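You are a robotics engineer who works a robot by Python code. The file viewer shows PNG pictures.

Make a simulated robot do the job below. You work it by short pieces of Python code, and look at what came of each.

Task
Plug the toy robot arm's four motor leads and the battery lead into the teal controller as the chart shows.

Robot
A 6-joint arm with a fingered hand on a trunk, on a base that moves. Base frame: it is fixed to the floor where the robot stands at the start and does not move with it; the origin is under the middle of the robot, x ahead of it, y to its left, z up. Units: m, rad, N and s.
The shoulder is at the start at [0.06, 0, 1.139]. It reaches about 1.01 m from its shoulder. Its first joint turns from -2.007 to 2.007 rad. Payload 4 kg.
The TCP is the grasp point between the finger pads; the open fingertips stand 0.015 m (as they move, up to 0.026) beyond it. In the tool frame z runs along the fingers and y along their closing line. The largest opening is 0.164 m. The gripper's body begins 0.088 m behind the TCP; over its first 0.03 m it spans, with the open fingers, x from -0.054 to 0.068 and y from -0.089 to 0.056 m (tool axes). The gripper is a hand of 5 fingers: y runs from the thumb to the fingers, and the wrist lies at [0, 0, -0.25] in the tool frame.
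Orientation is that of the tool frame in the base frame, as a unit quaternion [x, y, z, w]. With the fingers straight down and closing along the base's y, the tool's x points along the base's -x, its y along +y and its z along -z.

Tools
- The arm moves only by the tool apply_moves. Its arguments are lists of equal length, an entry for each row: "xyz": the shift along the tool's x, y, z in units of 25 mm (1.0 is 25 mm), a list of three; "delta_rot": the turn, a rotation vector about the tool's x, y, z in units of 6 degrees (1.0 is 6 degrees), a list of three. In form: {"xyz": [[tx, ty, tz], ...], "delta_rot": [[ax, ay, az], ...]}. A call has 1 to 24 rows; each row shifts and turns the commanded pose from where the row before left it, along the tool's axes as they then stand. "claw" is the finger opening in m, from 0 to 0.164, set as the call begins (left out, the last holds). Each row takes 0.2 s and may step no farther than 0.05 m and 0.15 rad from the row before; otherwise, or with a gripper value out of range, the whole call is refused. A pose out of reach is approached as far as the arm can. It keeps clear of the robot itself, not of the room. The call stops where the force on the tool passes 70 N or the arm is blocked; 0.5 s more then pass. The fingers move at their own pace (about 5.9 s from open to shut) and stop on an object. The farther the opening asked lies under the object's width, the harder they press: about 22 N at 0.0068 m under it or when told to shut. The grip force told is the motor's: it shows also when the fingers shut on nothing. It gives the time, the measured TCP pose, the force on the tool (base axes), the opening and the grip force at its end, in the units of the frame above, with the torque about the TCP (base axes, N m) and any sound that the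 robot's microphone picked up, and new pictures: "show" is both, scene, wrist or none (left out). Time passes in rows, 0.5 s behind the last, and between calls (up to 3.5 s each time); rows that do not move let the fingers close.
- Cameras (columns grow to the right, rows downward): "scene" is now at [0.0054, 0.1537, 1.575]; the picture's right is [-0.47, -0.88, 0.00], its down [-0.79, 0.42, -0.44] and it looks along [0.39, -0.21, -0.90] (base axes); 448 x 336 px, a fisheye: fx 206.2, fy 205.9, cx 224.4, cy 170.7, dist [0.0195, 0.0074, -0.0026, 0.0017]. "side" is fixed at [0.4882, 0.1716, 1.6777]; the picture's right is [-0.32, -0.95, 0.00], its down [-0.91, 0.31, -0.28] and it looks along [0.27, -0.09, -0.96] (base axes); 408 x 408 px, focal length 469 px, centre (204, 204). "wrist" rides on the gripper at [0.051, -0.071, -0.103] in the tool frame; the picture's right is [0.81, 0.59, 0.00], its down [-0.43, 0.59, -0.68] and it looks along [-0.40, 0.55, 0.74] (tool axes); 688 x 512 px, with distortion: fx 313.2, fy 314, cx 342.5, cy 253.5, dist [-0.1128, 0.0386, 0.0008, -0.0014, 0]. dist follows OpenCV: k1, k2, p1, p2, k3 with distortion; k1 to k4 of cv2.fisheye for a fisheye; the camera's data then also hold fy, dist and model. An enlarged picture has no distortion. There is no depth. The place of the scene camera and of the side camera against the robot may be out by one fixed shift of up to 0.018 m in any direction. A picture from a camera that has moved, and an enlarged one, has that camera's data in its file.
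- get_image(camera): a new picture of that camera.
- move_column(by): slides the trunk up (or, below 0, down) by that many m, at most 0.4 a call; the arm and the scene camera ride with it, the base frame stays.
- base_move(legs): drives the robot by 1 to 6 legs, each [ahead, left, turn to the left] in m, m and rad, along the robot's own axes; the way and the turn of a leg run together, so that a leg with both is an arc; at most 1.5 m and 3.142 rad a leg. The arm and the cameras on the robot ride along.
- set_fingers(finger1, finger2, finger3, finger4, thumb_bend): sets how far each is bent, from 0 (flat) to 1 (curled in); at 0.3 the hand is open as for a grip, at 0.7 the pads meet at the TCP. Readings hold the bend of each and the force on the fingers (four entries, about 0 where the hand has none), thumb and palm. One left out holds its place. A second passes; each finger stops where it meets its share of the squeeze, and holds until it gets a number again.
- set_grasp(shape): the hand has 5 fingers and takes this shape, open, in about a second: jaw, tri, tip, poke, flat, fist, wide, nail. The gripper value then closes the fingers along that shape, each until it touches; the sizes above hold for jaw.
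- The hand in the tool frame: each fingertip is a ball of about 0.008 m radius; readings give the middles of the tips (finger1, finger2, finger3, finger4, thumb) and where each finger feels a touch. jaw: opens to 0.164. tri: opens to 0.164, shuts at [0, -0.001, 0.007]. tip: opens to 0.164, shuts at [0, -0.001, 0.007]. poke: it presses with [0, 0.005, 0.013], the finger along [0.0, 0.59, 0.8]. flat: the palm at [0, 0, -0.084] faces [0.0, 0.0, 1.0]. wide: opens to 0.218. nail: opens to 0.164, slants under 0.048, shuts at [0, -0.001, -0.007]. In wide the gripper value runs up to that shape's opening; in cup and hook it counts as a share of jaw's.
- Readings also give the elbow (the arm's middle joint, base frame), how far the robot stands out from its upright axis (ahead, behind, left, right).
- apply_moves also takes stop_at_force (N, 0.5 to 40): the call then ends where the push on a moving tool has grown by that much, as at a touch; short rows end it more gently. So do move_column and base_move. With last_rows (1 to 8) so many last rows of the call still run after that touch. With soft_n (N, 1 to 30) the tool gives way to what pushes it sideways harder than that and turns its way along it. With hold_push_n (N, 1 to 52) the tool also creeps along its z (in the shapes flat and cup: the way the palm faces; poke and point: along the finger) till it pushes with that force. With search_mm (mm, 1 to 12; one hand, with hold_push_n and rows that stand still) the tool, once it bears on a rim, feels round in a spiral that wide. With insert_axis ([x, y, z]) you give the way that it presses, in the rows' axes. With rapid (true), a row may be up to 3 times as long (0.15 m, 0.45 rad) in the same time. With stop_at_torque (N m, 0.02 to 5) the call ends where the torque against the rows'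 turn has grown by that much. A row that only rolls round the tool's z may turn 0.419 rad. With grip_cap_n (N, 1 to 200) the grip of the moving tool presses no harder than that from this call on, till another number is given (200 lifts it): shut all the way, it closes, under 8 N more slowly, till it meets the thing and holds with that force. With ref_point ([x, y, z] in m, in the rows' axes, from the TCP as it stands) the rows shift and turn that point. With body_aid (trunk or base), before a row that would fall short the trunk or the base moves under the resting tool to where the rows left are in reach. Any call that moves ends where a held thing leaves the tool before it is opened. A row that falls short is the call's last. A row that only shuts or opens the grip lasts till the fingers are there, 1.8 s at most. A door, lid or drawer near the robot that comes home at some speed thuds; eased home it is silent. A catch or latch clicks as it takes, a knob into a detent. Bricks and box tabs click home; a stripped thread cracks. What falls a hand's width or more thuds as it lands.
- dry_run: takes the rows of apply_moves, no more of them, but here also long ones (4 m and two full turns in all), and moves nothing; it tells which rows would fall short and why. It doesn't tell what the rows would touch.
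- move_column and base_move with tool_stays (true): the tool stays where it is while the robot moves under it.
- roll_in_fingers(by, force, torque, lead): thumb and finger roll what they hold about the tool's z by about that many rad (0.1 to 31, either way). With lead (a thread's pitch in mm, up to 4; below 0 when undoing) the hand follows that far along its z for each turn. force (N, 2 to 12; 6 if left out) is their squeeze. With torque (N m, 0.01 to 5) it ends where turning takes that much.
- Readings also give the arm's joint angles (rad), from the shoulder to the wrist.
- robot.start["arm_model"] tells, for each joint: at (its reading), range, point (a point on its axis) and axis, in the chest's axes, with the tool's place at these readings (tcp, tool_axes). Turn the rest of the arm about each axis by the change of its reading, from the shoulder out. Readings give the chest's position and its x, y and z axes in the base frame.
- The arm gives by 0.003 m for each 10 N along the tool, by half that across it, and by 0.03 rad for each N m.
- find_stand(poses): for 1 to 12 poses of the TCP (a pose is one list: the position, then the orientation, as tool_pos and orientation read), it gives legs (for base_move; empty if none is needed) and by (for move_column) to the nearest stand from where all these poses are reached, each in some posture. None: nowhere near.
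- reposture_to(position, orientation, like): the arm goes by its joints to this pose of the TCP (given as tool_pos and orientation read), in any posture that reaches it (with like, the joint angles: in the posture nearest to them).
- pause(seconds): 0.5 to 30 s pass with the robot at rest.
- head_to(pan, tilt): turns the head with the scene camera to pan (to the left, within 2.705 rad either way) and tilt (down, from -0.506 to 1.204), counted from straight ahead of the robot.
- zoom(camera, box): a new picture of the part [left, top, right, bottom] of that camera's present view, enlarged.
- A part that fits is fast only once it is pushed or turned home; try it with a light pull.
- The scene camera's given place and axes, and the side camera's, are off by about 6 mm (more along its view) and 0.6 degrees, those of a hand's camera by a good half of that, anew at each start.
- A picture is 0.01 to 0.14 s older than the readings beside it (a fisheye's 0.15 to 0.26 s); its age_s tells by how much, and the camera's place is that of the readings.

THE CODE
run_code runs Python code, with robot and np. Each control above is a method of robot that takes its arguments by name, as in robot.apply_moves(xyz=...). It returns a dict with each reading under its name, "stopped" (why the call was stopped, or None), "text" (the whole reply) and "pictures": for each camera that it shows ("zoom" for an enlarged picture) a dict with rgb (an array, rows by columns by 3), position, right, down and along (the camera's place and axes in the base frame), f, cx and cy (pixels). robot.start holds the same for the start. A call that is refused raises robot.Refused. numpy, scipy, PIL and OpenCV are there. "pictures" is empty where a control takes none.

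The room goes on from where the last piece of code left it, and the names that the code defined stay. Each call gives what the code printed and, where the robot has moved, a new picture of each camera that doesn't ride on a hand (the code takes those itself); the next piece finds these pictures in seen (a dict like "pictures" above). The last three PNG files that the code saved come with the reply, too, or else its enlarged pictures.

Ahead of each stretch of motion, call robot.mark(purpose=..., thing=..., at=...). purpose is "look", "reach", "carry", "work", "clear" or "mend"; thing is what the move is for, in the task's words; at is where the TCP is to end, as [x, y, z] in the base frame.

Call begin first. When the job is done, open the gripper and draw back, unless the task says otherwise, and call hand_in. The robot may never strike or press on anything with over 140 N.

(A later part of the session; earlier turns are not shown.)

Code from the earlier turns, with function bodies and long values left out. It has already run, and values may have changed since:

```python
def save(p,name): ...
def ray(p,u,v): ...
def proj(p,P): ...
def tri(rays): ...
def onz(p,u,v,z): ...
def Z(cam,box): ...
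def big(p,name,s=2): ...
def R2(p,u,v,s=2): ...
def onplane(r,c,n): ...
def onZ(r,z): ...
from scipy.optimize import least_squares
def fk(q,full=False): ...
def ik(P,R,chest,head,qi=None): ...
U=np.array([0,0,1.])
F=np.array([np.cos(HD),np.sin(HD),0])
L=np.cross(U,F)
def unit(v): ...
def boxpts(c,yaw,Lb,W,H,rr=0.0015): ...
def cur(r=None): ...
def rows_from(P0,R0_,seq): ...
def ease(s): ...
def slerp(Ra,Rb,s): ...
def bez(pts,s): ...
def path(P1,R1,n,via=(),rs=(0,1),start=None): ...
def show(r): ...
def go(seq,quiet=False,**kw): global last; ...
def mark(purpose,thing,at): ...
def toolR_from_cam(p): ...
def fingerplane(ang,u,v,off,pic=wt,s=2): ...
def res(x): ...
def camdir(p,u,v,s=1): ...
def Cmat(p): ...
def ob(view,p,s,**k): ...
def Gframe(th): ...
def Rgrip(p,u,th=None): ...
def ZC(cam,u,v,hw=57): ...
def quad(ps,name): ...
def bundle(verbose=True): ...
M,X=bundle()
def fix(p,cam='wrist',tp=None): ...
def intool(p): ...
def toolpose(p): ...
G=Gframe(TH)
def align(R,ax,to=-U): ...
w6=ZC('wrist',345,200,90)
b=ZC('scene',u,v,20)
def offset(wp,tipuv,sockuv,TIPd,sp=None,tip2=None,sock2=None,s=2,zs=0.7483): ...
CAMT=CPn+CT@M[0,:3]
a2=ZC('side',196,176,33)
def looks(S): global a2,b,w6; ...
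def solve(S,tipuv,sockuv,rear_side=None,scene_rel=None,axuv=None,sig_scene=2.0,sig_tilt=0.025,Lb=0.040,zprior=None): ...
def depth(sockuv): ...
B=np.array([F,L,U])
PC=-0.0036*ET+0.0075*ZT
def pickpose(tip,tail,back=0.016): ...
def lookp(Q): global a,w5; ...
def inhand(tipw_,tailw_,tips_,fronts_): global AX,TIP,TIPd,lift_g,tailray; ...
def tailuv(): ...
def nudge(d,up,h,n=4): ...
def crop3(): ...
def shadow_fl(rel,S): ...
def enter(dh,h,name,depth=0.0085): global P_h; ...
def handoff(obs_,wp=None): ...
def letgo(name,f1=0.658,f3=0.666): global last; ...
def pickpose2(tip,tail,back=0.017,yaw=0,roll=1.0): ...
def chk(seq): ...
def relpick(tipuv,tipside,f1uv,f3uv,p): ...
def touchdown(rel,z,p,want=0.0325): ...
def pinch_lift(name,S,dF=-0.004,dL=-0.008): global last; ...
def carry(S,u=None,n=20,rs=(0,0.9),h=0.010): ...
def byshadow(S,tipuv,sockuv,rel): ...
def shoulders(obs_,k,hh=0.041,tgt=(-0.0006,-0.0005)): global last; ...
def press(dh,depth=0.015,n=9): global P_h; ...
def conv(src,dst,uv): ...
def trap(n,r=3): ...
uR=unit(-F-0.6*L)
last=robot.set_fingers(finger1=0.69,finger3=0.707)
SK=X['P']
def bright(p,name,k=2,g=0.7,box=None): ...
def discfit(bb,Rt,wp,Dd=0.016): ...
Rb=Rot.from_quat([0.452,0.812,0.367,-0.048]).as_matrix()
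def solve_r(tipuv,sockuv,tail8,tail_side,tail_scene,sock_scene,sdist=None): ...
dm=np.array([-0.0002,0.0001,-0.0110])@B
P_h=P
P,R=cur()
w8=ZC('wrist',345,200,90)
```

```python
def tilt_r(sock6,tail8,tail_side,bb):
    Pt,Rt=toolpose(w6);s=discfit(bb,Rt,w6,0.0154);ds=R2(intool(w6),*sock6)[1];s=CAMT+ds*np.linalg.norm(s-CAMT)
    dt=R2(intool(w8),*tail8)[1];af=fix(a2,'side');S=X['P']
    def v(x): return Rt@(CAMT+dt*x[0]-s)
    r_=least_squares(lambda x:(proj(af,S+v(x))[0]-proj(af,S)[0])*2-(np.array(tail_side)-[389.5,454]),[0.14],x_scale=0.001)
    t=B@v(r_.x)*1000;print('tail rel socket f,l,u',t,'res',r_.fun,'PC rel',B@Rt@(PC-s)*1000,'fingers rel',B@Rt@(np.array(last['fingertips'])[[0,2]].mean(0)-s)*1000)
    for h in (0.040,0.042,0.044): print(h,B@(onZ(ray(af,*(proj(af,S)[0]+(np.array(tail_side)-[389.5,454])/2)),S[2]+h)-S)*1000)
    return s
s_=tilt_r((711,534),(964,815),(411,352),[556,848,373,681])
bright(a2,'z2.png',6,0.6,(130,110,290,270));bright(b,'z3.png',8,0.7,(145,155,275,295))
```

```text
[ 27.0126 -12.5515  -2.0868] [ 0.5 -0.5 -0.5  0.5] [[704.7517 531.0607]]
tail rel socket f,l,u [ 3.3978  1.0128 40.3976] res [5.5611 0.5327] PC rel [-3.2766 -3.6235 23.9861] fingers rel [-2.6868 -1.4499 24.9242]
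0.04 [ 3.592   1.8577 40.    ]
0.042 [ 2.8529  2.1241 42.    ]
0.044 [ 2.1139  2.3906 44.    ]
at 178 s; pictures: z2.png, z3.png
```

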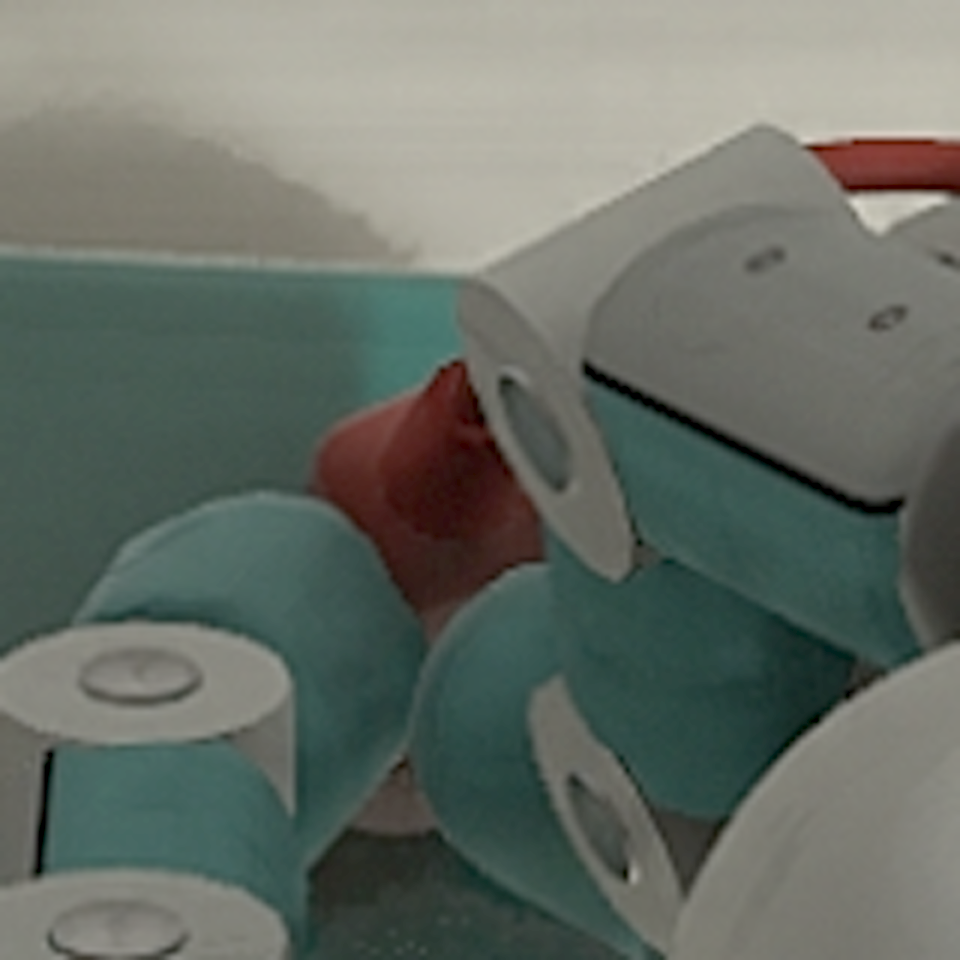

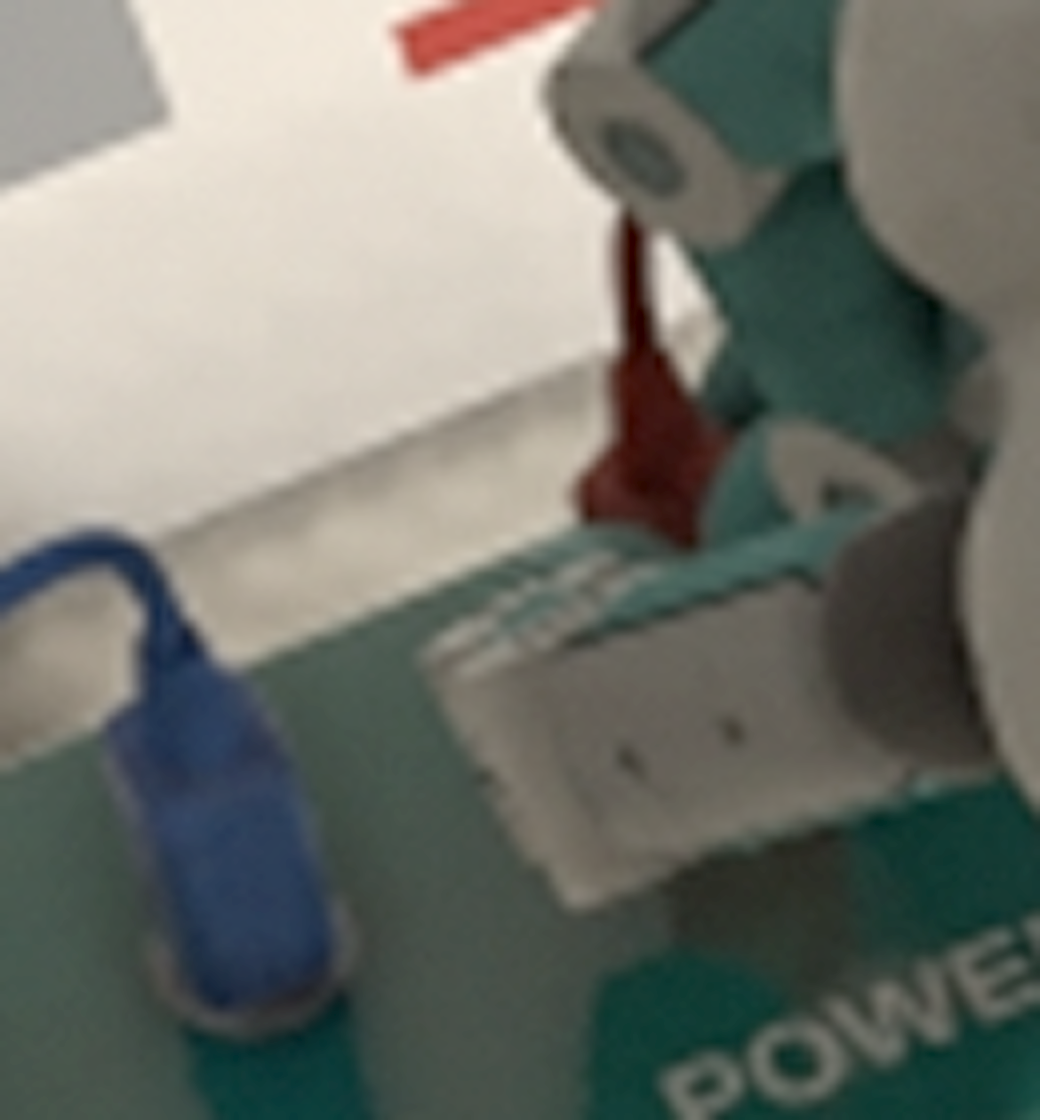

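```python
P,R=cur()
go([(P+s*(-0.0018*F-0.0013*L-0.0006*U),R) for s in (0.35,0.7,1)],stop_at_force=8,quiet=True)
print(last['stopped'],B@last['force'],last['finger forces'],(cur()[0]-P)*1000,last.get('heard'),np.array(last['fingertips'])[[0,2]]@G);looks(SK);bright(w6,'z1.png');bright(a2,'z2.png',6,0.6,(130,110,290,270))
w8=ZC('wrist',345,200,90);bright(w8,'z3.png')
```

```text
err mm [-0.3  2.5 -0.8] deg [ 0.09 -0.11 -0.07]
None [-1.2943 -1.6015  9.4   ] [9.2, 0.0, 9.4, 0.0, 0.0, 0.0] [-2.5  2.  -1.4] None [[ 0.0005 -0.0118 -0.0136]
 [ 0.0017 -0.0094  0.009 ]]
at 179 s; pictures: scene, side, z1.png, z2.png, z3.png
```

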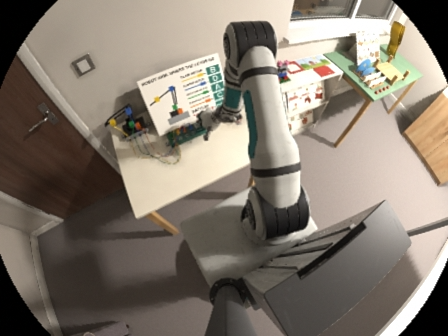

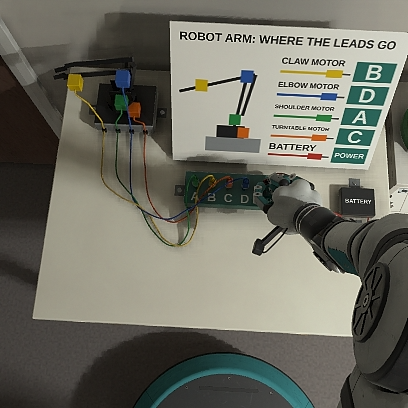

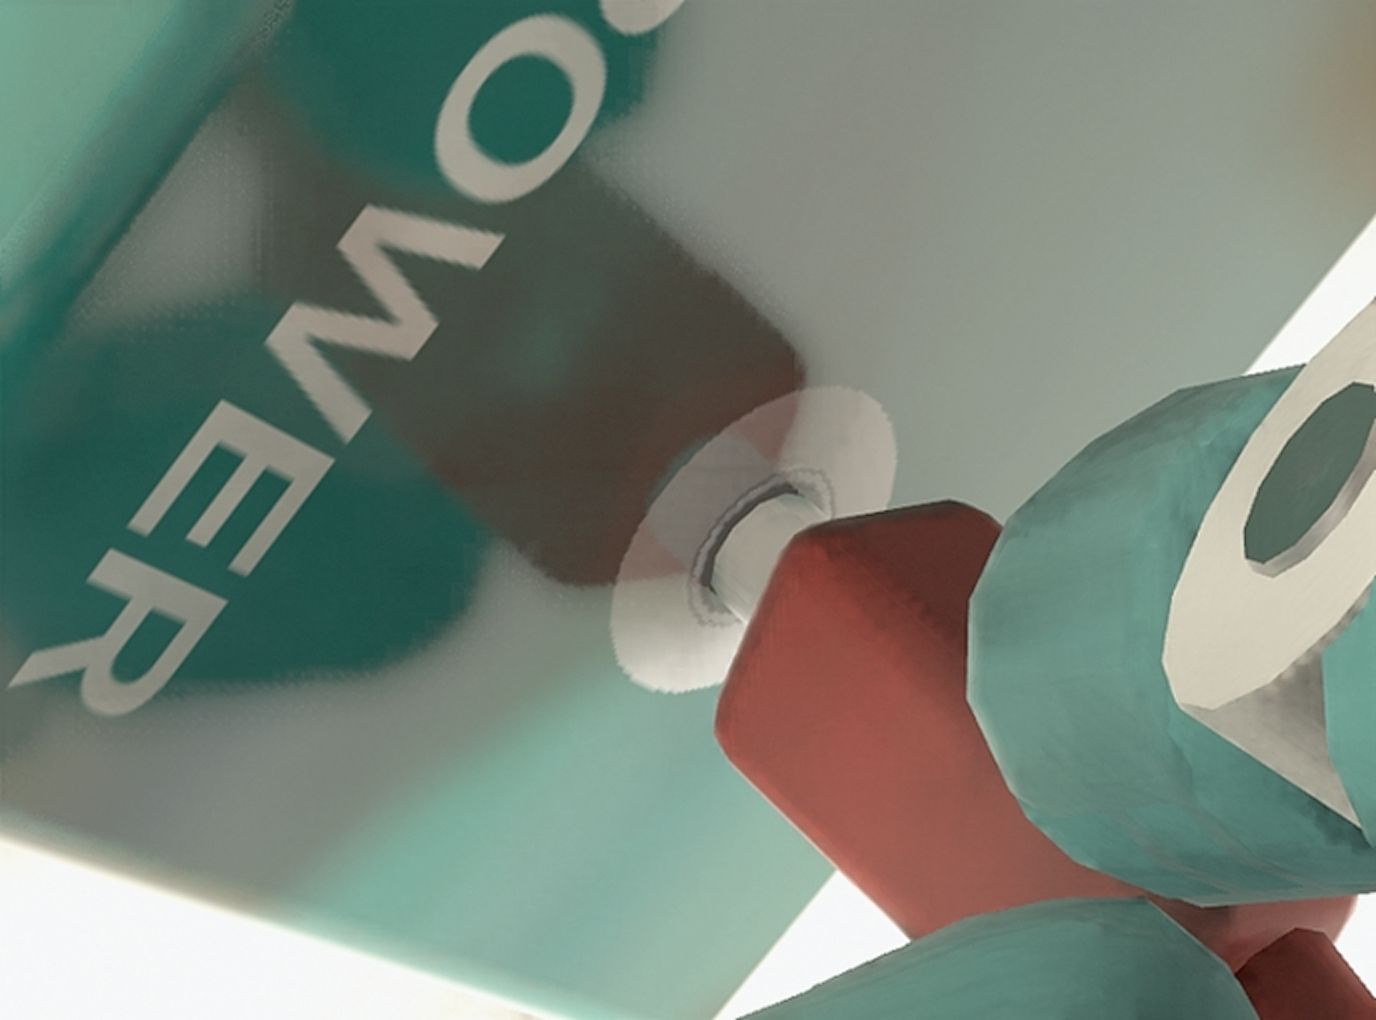

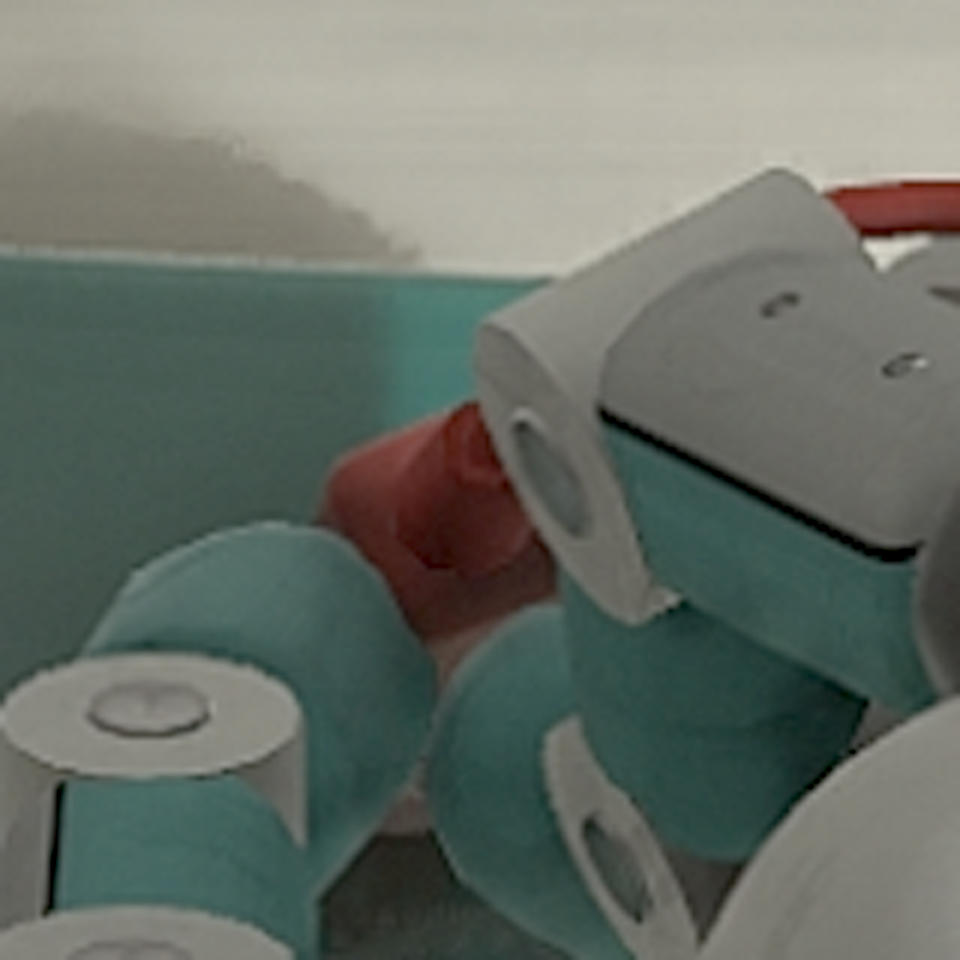

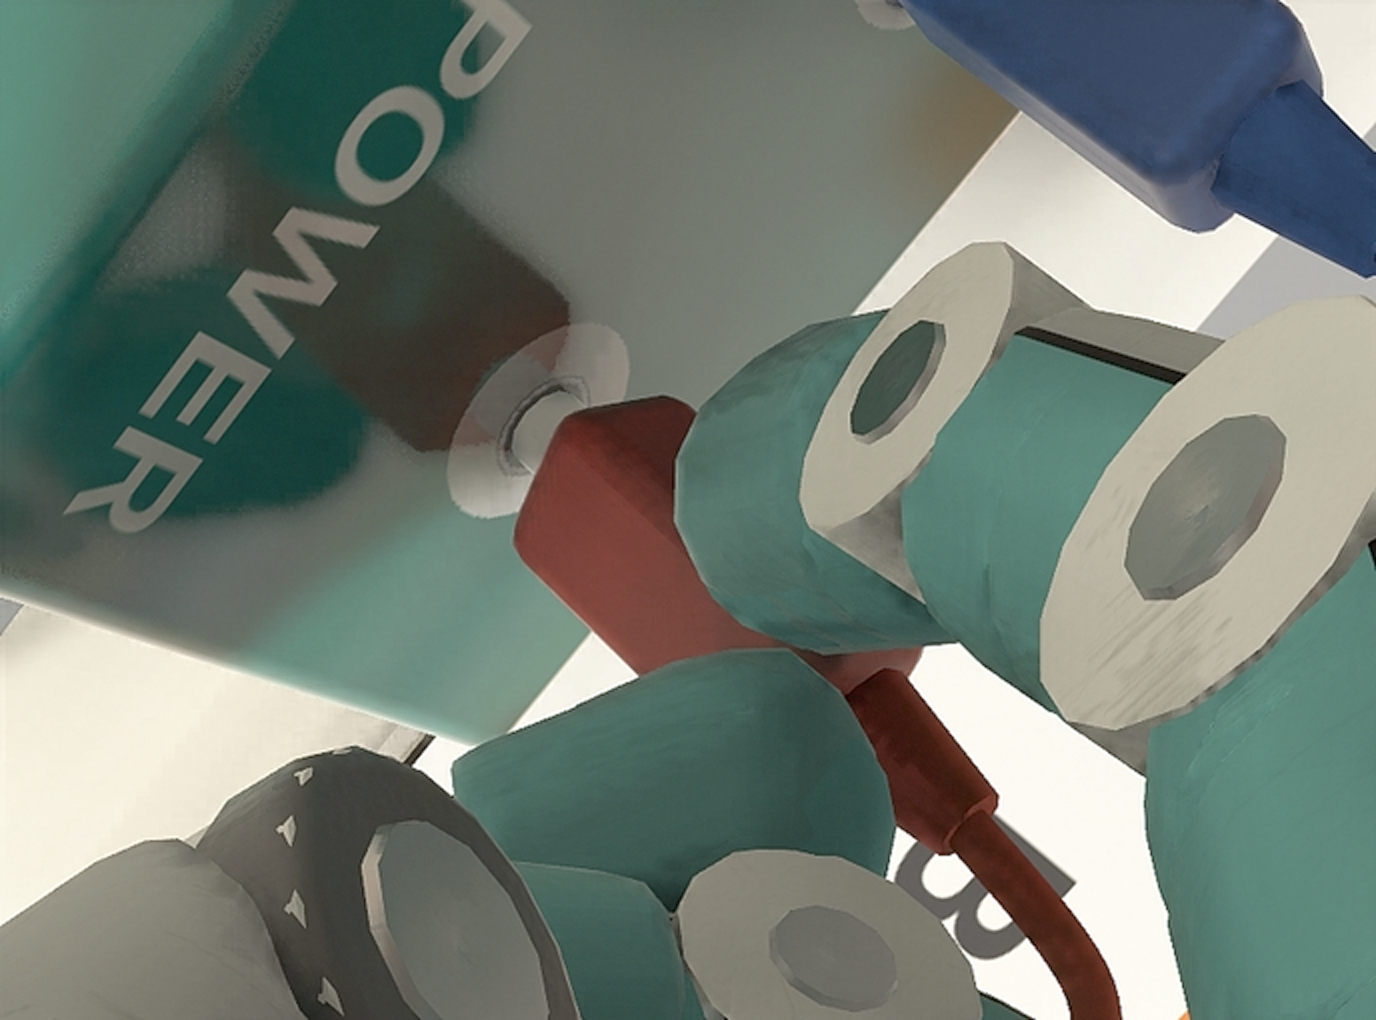

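```python
P,R=cur()
go([(P+0.0025*U,R),(P+0.0055*U,R)],quiet=True);print(last['force'],last['finger forces'])
last=robot.set_fingers(finger1=0.655,finger3=0.660);print(last['force'],last['finger forces'],np.array(last['fingertips'])[[0,2]]@G)
looks(SK);bright(w6,'z1.png');bright(a2,'z2.png',6,0.6,(130,110,290,270))
w8=ZC('wrist',345,200,90);bright(w8,'z3.png')
```

```text
err mm [-0.7 -1.2 -3.7] deg [0.1  0.26 0.09]
[0.8, 0.3, 0.7] [6.6, 0.0, 6.9, 0.0, 0.0, 0.1]
[0.3, 0.5, -0.2] [0.1, 0.0, 0.0, 0.0, 0.0, 0.1] [[ 0.001  -0.009  -0.0167]
 [ 0.0015 -0.0074  0.0137]]
at 185 s; pictures: scene, side, z1.png, z2.png, z3.png
```

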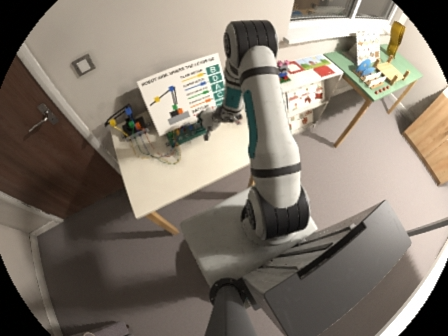

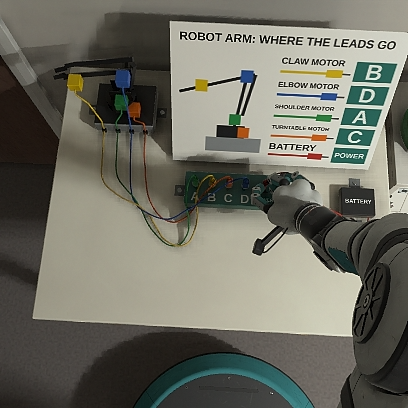

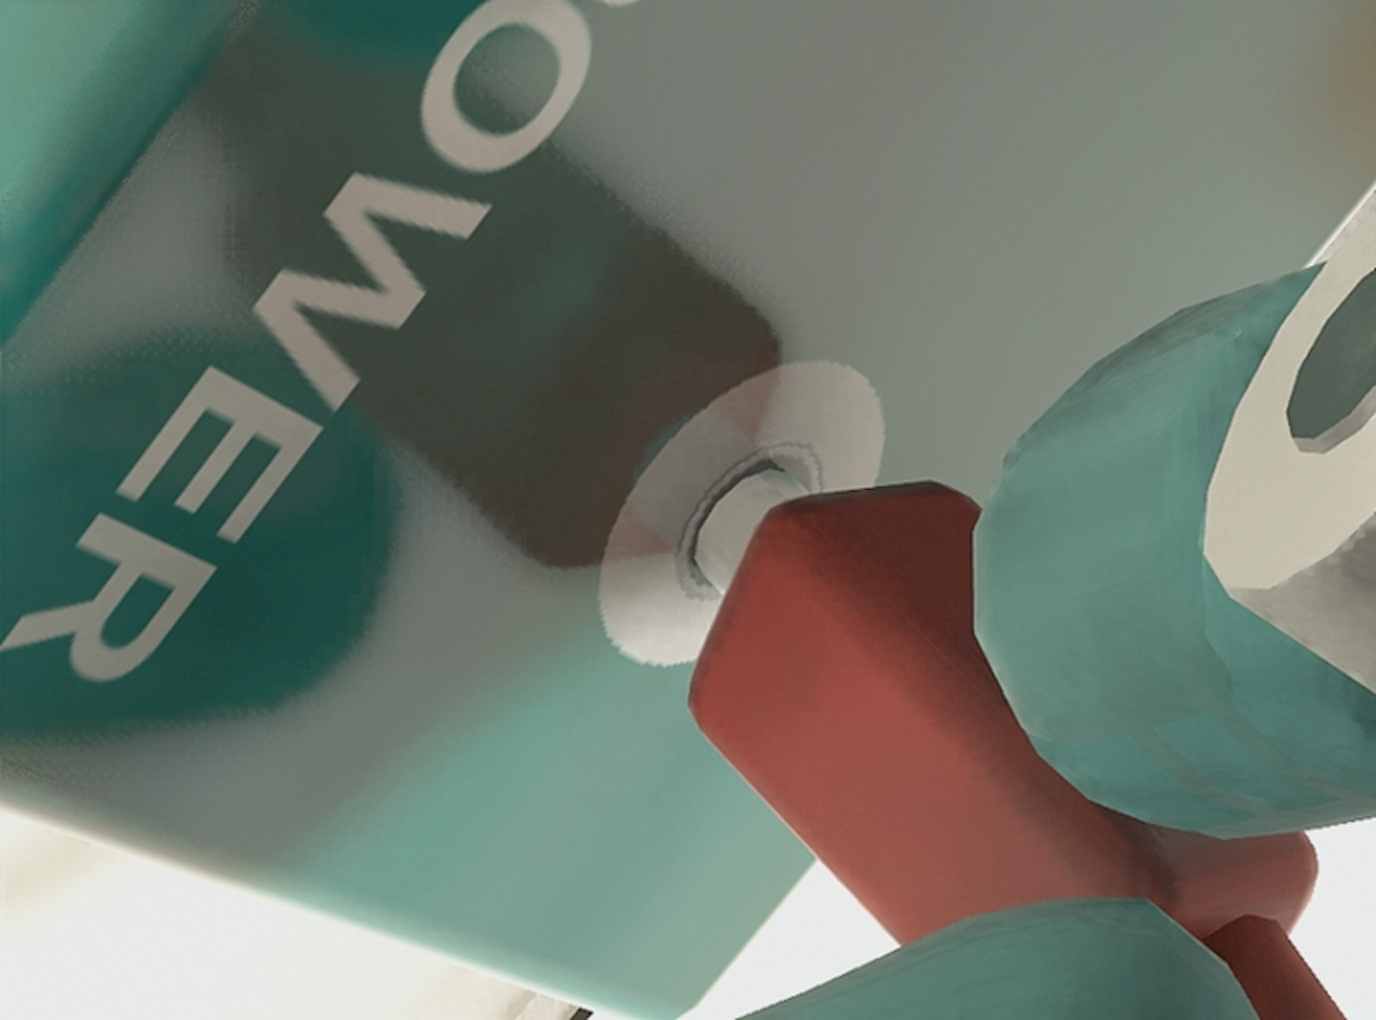

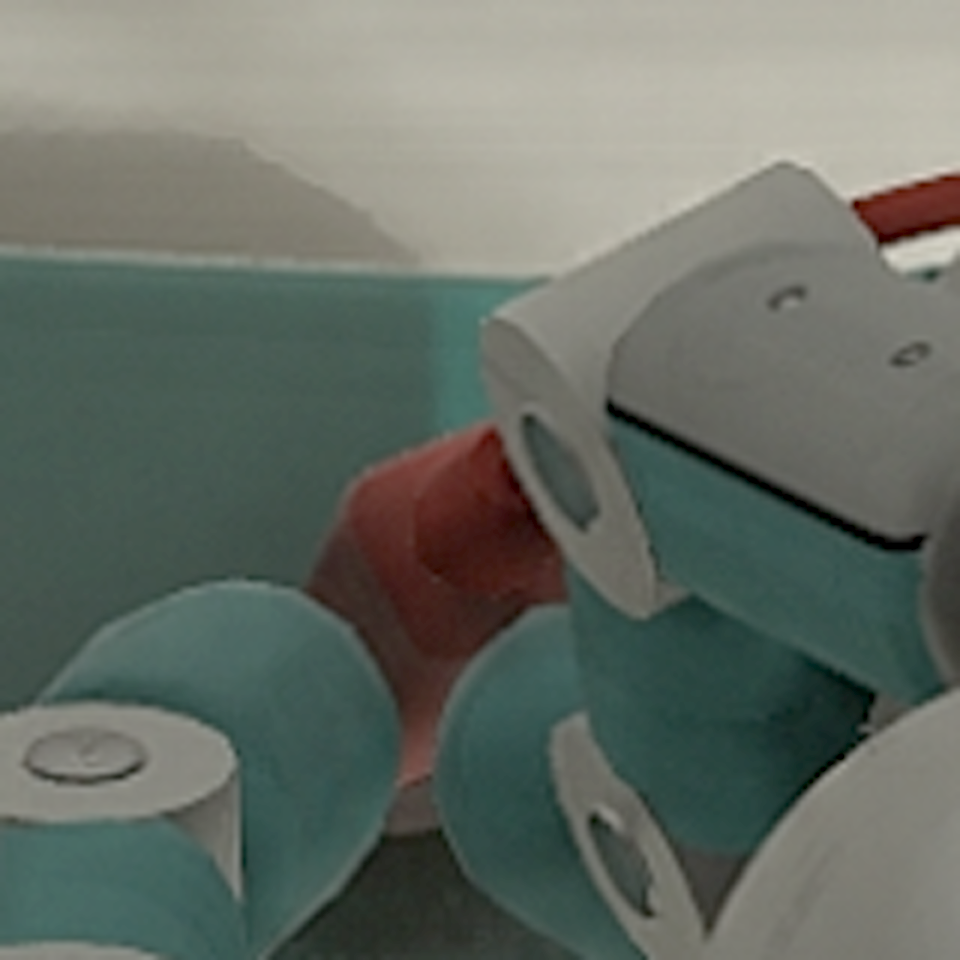

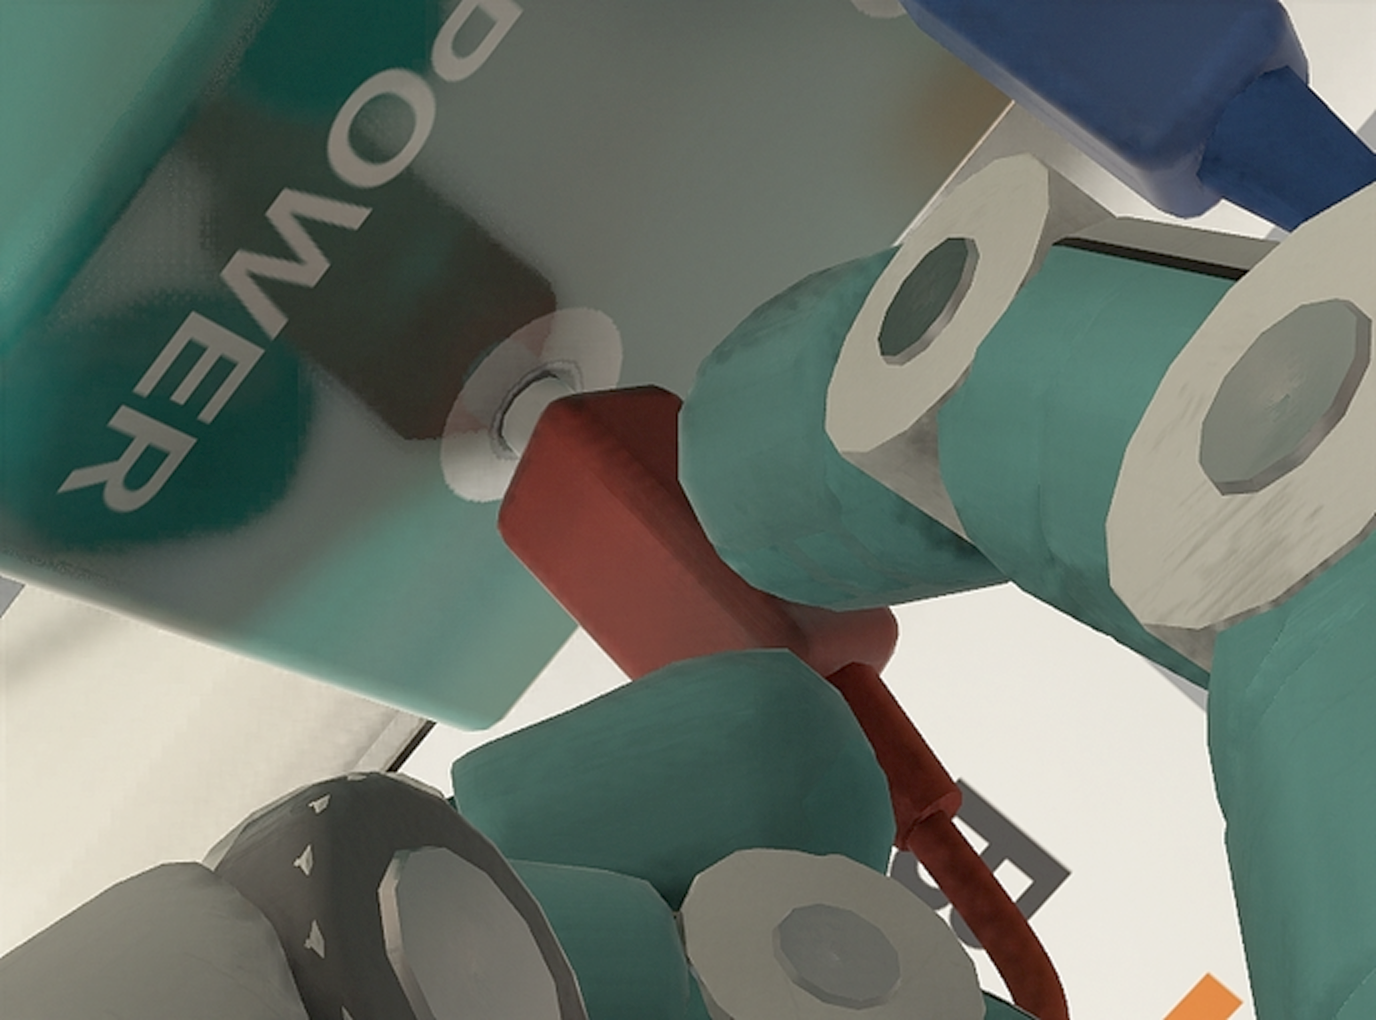

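```python
sb=discfit([245,534,240,550],Rb,w6,0.0154);Bb=np.array([-L,F,U]);vb=Bb@Rb@(PC-sb);print('blue',vb*1000)
Pt,Rt=toolpose(w6);sr=discfit([599,886,362,666],Rt,w6,0.0154);Br=np.array([uR,np.cross(uR,-U),U]);vr=Br@Rt@(PC-sr);print('red',vr*1000)
for bb in ([294,583,124,432],[521,810,329,636],[539,829,344,651],[556,848,373,681],[611,898,386,693]):
    print(Br@Rt@(PC-discfit(bb,Rt,w6,0.0154))*1000)
s_=tilt_r((751,521),(928,822),((130+508/6)*2,(110+465/6)*2),[599,886,362,666])
```

```text
[43.3958 -9.5459  1.563 ] [-0.3  0.3  0.2 -0.3] [[392.8055 398.9904]]
blue [ 1.3427 -1.2949 40.5263]
[ 27.5581 -15.4849  -1.8058] [ 0.5 -0.5 -0.5  0.5] [[745.0969 517.9877]]
red [ 7.3157  1.1625 24.8144]
[ 45.7609 -13.0261  -2.2889] [ 0. -0. -0.  0.] [[441.5517 282.2057]]
[ 4.5822  1.2022 42.9845]
[ 30.4896 -13.578   -1.7815] [-0.  0.  0. -0.] [[668.2678 486.5493]]
[ 5.3644  1.0726 27.7153]
[ 29.1986 -13.483   -1.9097] [ 0.2 -0.2 -0.2  0.2] [[686.748  501.5561]]
[ 5.2896  1.2332 26.4267]
[ 27.137  -12.7031  -1.9727] [ 0.3 -0.3 -0.3  0.3] [[704.7577 531.0632]]
[ 4.5412  1.3504 24.3557]
[ 25.8199 -14.6198  -1.8674] [-0.4  0.4  0.4 -0.4] [[757.1276 543.4739]]
[ 6.4774  1.2706 23.0655]
[ 27.5581 -15.4849  -1.8058] [ 0.5 -0.5 -0.5  0.5] [[745.0969 517.9877]]
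tail rel socket f,l,u [-0.2277 -1.8194 39.9425] res [4.2397 0.4565] PC rel [-5.8275 -4.8224 24.5905] fingers rel [-6.2365 -3.3007 26.1864]
0.04 [-0.2041 -1.1275 40.    ]
0.042 [-0.9345 -0.8543 42.    ]
0.044 [-1.6649 -0.581  44.    ]
at 185 s; pictures: none, as the robot has not moved
```

```python
P,R=cur();mv=(np.array([0.0018,0.0,0.0393])-vr)@Br;print(B@mv*1000)
go(path(P+mv,R,4,via=[P+0.75*mv[2]*U]),quiet=True)
last=robot.set_fingers(finger1=0.695,finger3=0.697);print(last['force'],last['finger forces'],np.array(last['fingertips'])[[0,2]]@G)
looks(SK);bright(w6,'z1.png');bright(a2,'z2.png');bright(b,'z3.png')
```

```text
[ 4.1316  3.8346 14.4856]
err mm [ 0.3  1.9 -0.6] deg [ 0.09 -0.11 -0.07]
[-0.5, -0.6, -0.2] [1.6, 0.1, 1.3, 0.1, 0.0, 0.0] [[ 0.0026 -0.0064 -0.0111]
 [ 0.0034 -0.0066  0.0076]]
at 193 s; pictures: scene, side, z1.png, z2.png, z3.png
```

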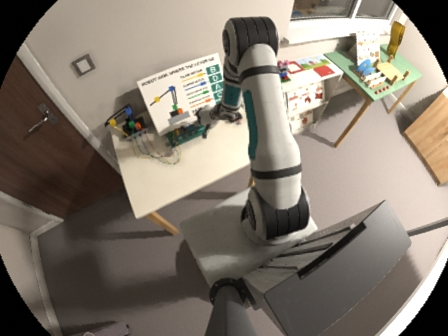

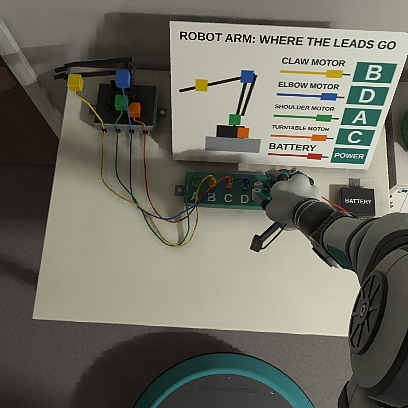

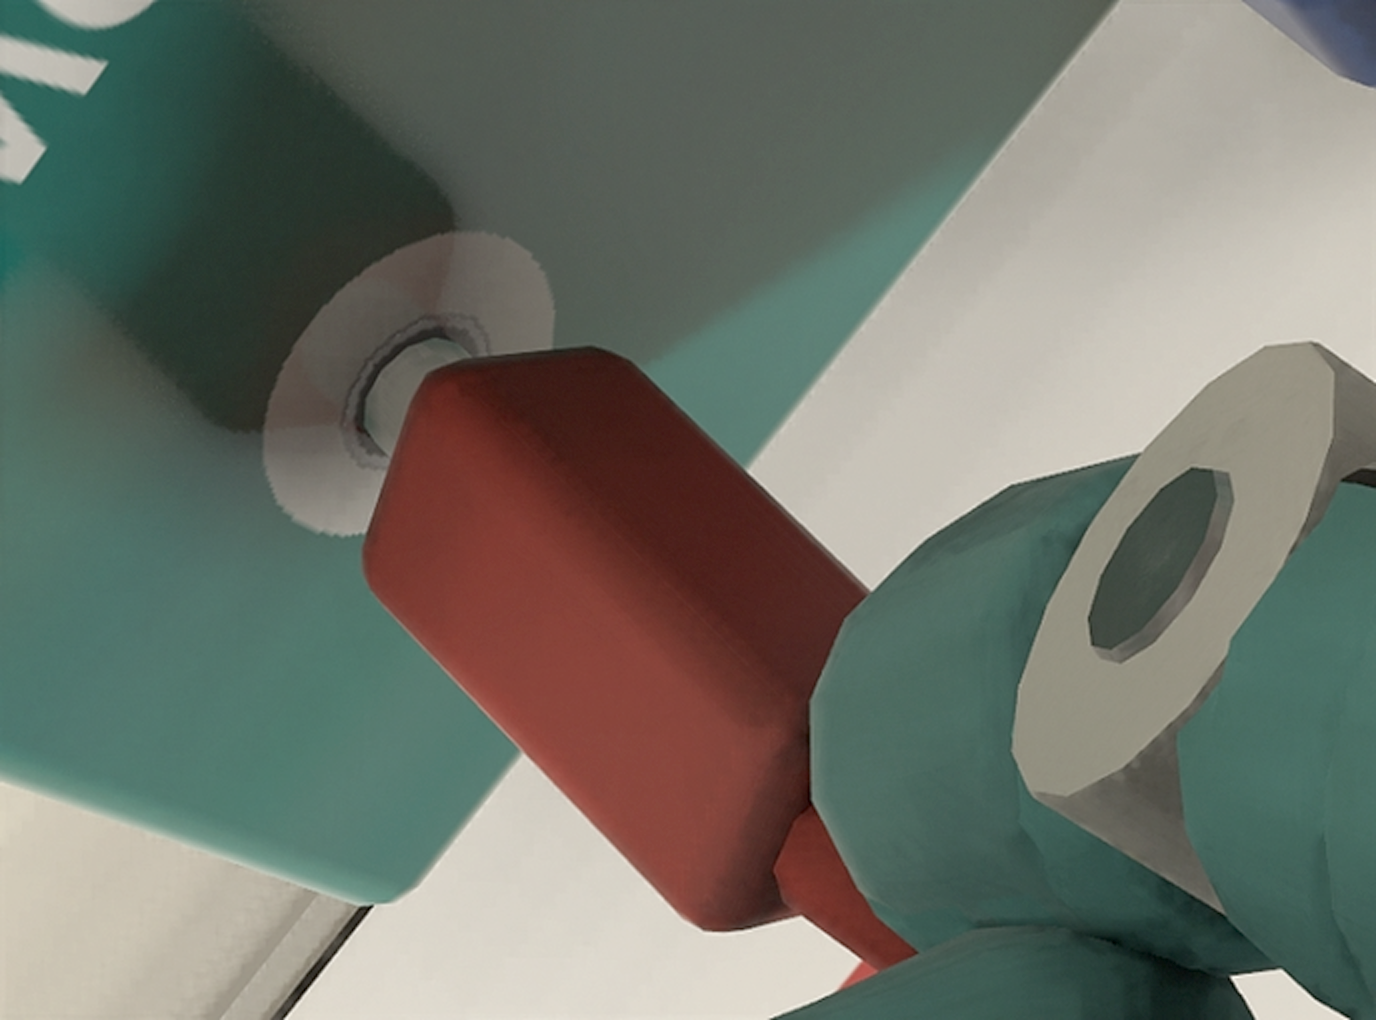

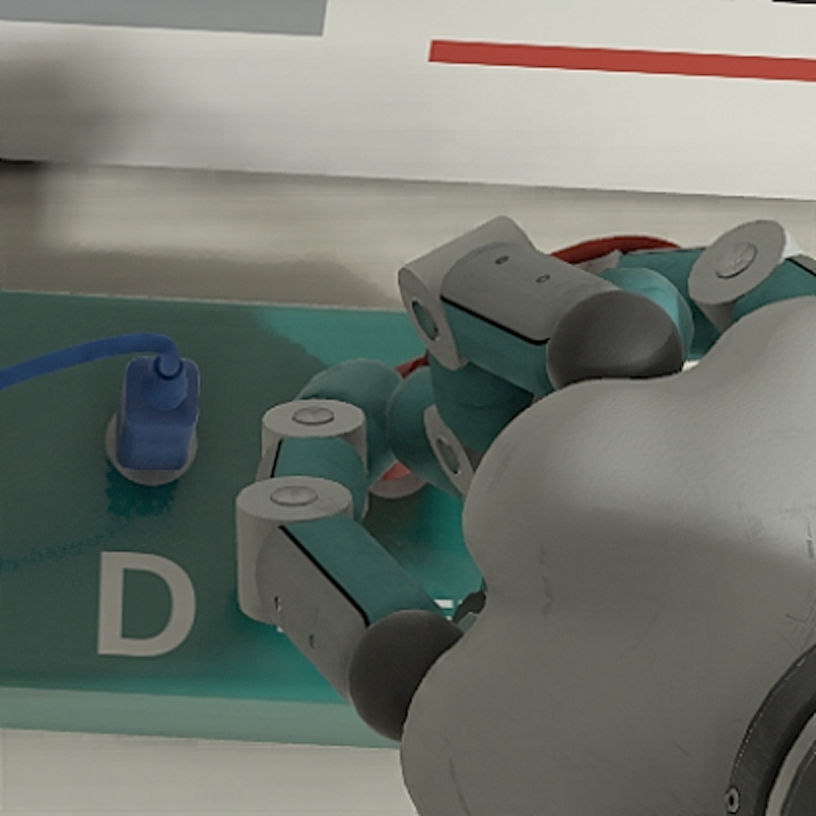

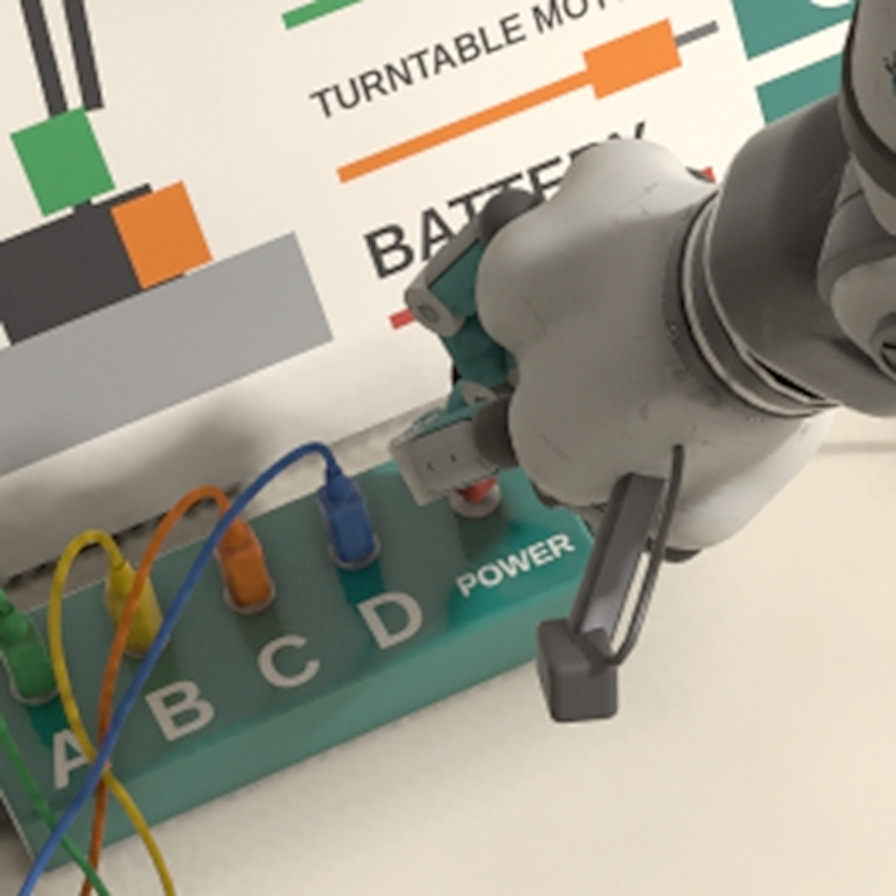

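```python
Pt,Rt=toolpose(w6);vr=Br@Rt@(PC-discfit([262,555,231,537],Rt,w6,0.0154));print(vr*1000)
dh=np.clip(np.array([0.0018,0.0008,0])-vr*[1,1,0],-0.001,0.001)@Br
press(dh,0.0150);looks(SK);bright(w6,'z1.png');bright(a2,'z2.png');bright(b,'z3.png')
```

```text
[42.4896 -9.5803  0.4361] [-0.  0.  0. -0.] [[411.6849 388.0789]]
[ 1.2552 -1.3834 39.5937]
clock: 195.3
tool_pos: [0.7408, -0.0487, 0.7817]
orientation: [0.79, 0.488, 0.338, 0.152]
force: [-3.4, 2.3, 10.2]
wrist_torque: [0.06, -0.05, 0.06]
gripper_width: 0.0505
gripper_force: 5.5
bend: [0.68, 0.91, 0.68, 0.81, 1.0]
finger forces: [8.4, 0.1, 2.6, 0.0, 0.0, 0.0]
fingertips: [[0.0115, -0.001, 0.0073], [-0.0086, -0.0112, -0.03], [-0.0057, 0.0095, 0.0059], [0.0067, 0.0017, -0.0108], [0.0001, 0.0295, -0.049]]
touch: [[0.0083, -0.0006, 0.0085], -, [-0.0035, 0.0053, 0.0107], -, -]
joint angles: [0.281, 0.857, 0.0, 2.002, 2.046, 0.593, -2.178]
joints allow a turn about the tool's z of: [5.061, -0.698]
heard: snap
err mm [-0.1  0.1  4.9] deg [ 0.09 -0.22  0.09]
down [ -0.5  -1.  -10.1]
at 195 s; pictures: scene, side, z1.png, z2.png, z3.png
```

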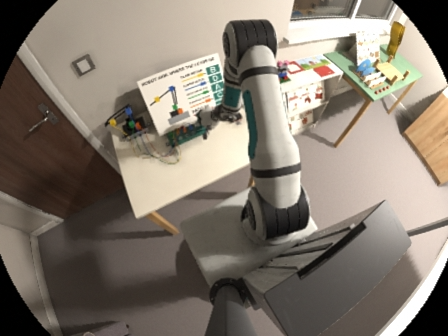

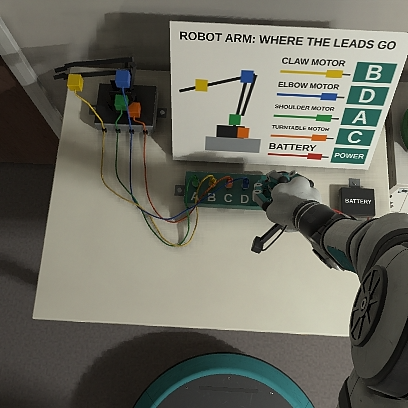

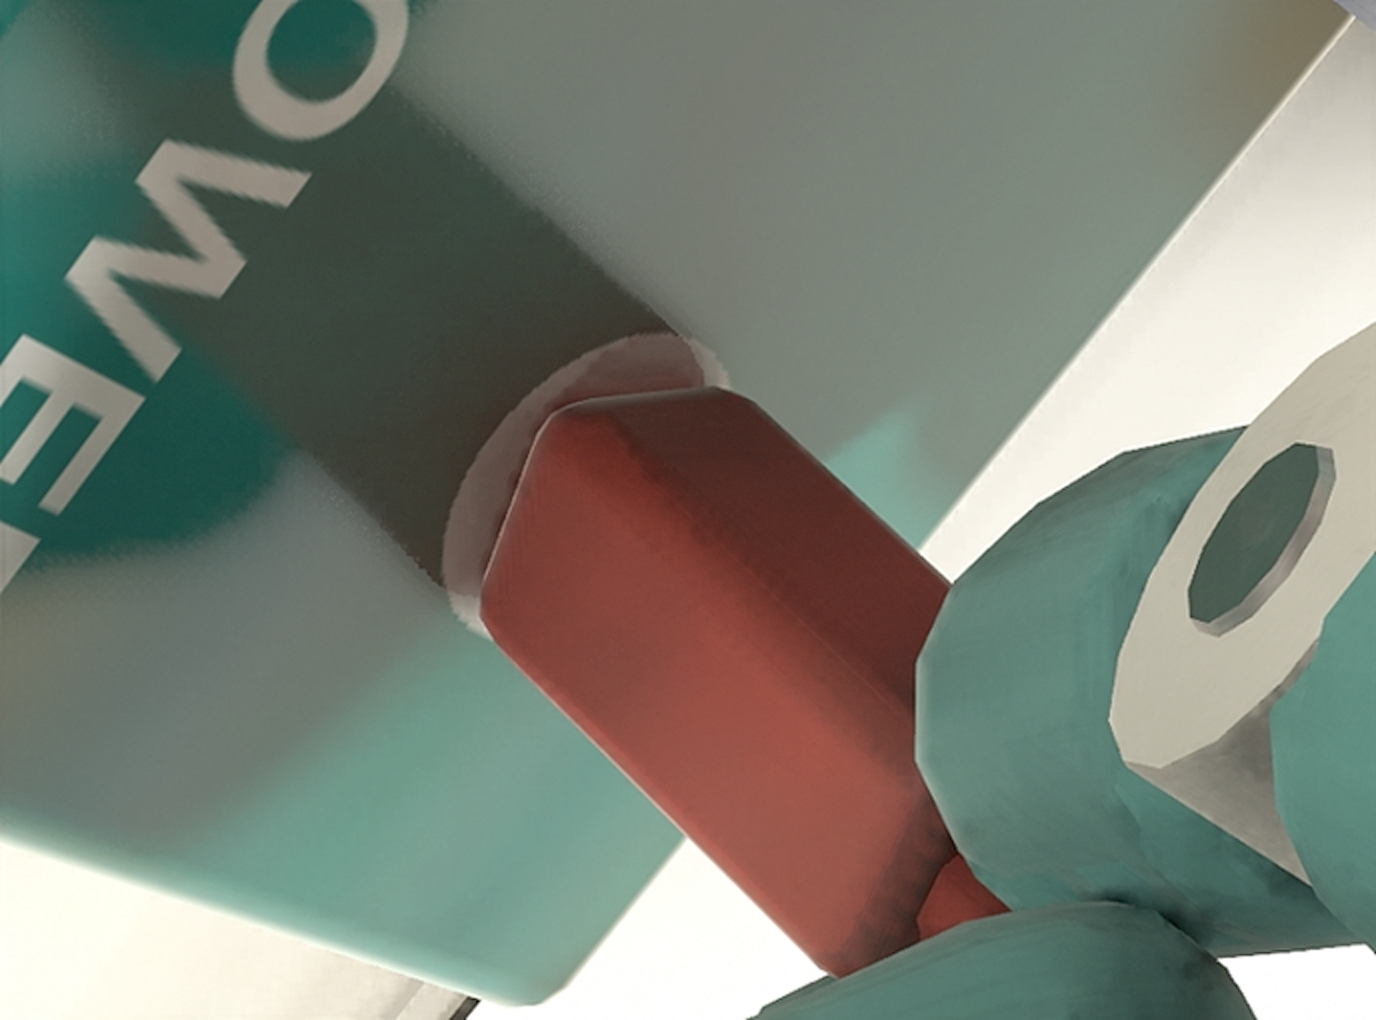

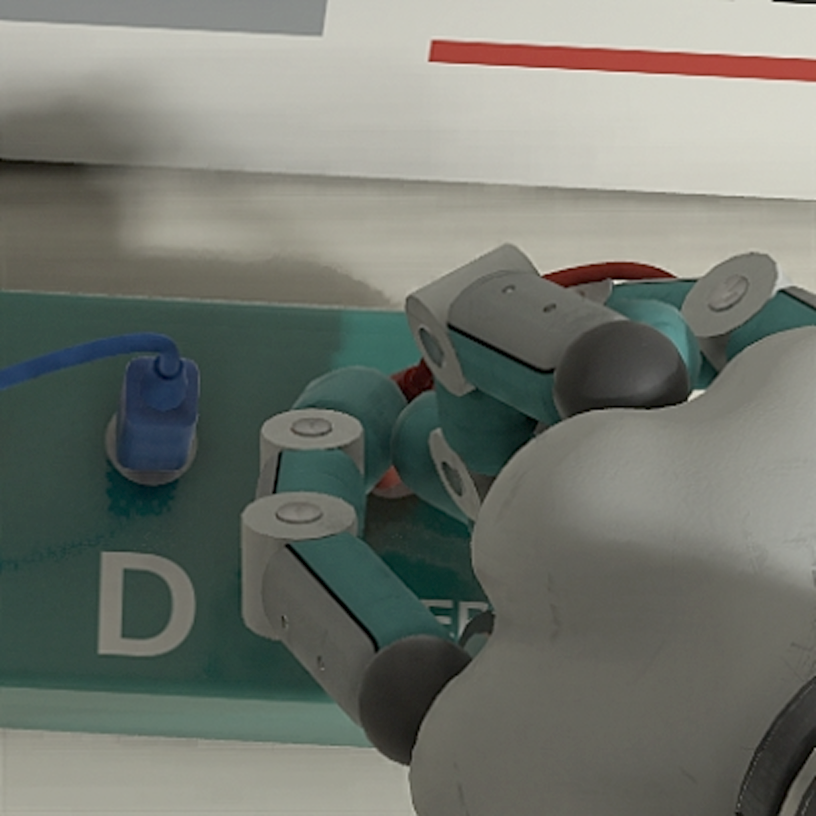

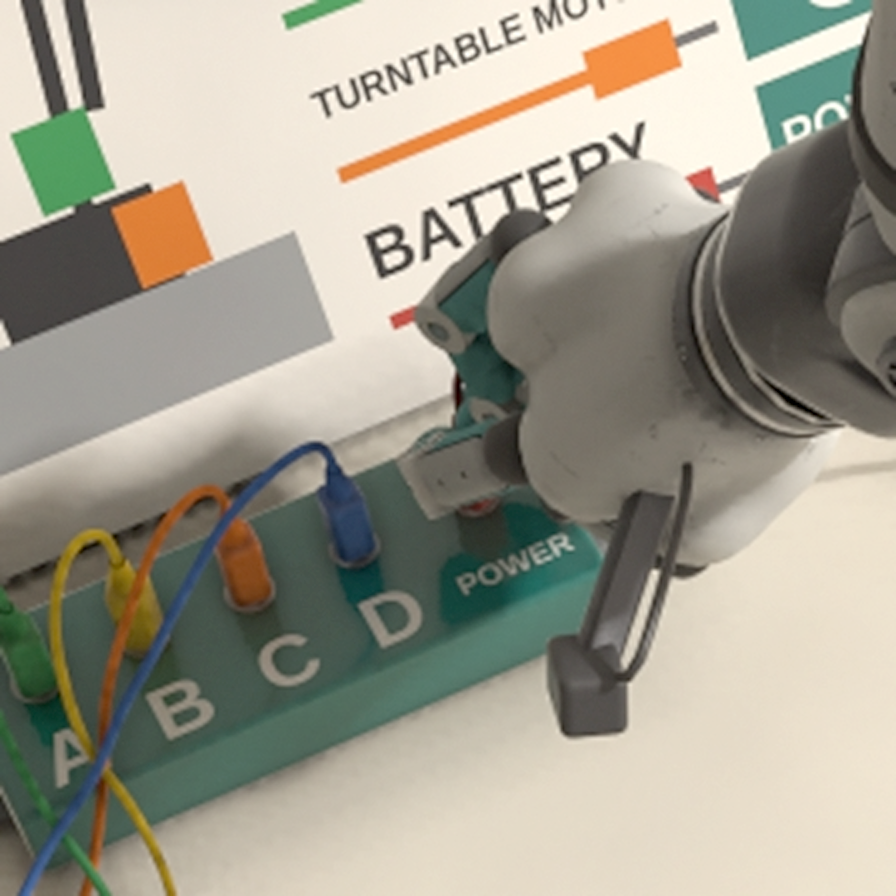

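```python
P,R=cur();Pend=P+0.13*uR+0.13*U
mark('clear','red battery lead',Pend)
go([(P+0.004*U,R),(P+0.0085*U,R)],quiet=True);print(last['force'],last['finger forces'])
last=robot.set_fingers(finger1=0.655,finger3=0.660);print(last['force'],last['finger forces'])
big(robot.get_image(camera='wrist')['pictures']['wrist'],'z1.png',2)
bright(ZC('side',300,205,60),'z2.png')
```

```text
err mm [ 0.3 -1.3 -4.3] deg [-0.1   0.38  0.02]
[-2.0, 0.1, 0.6] [2.0, 0.0, 0.4, 0.1, 0.0, 0.1]
[0.5, 0.5, 0.2] [0.0, 0.1, 0.0, 0.0, 0.0, 0.0]
at 198 s; pictures: scene, side, z1.png, z2.png
```

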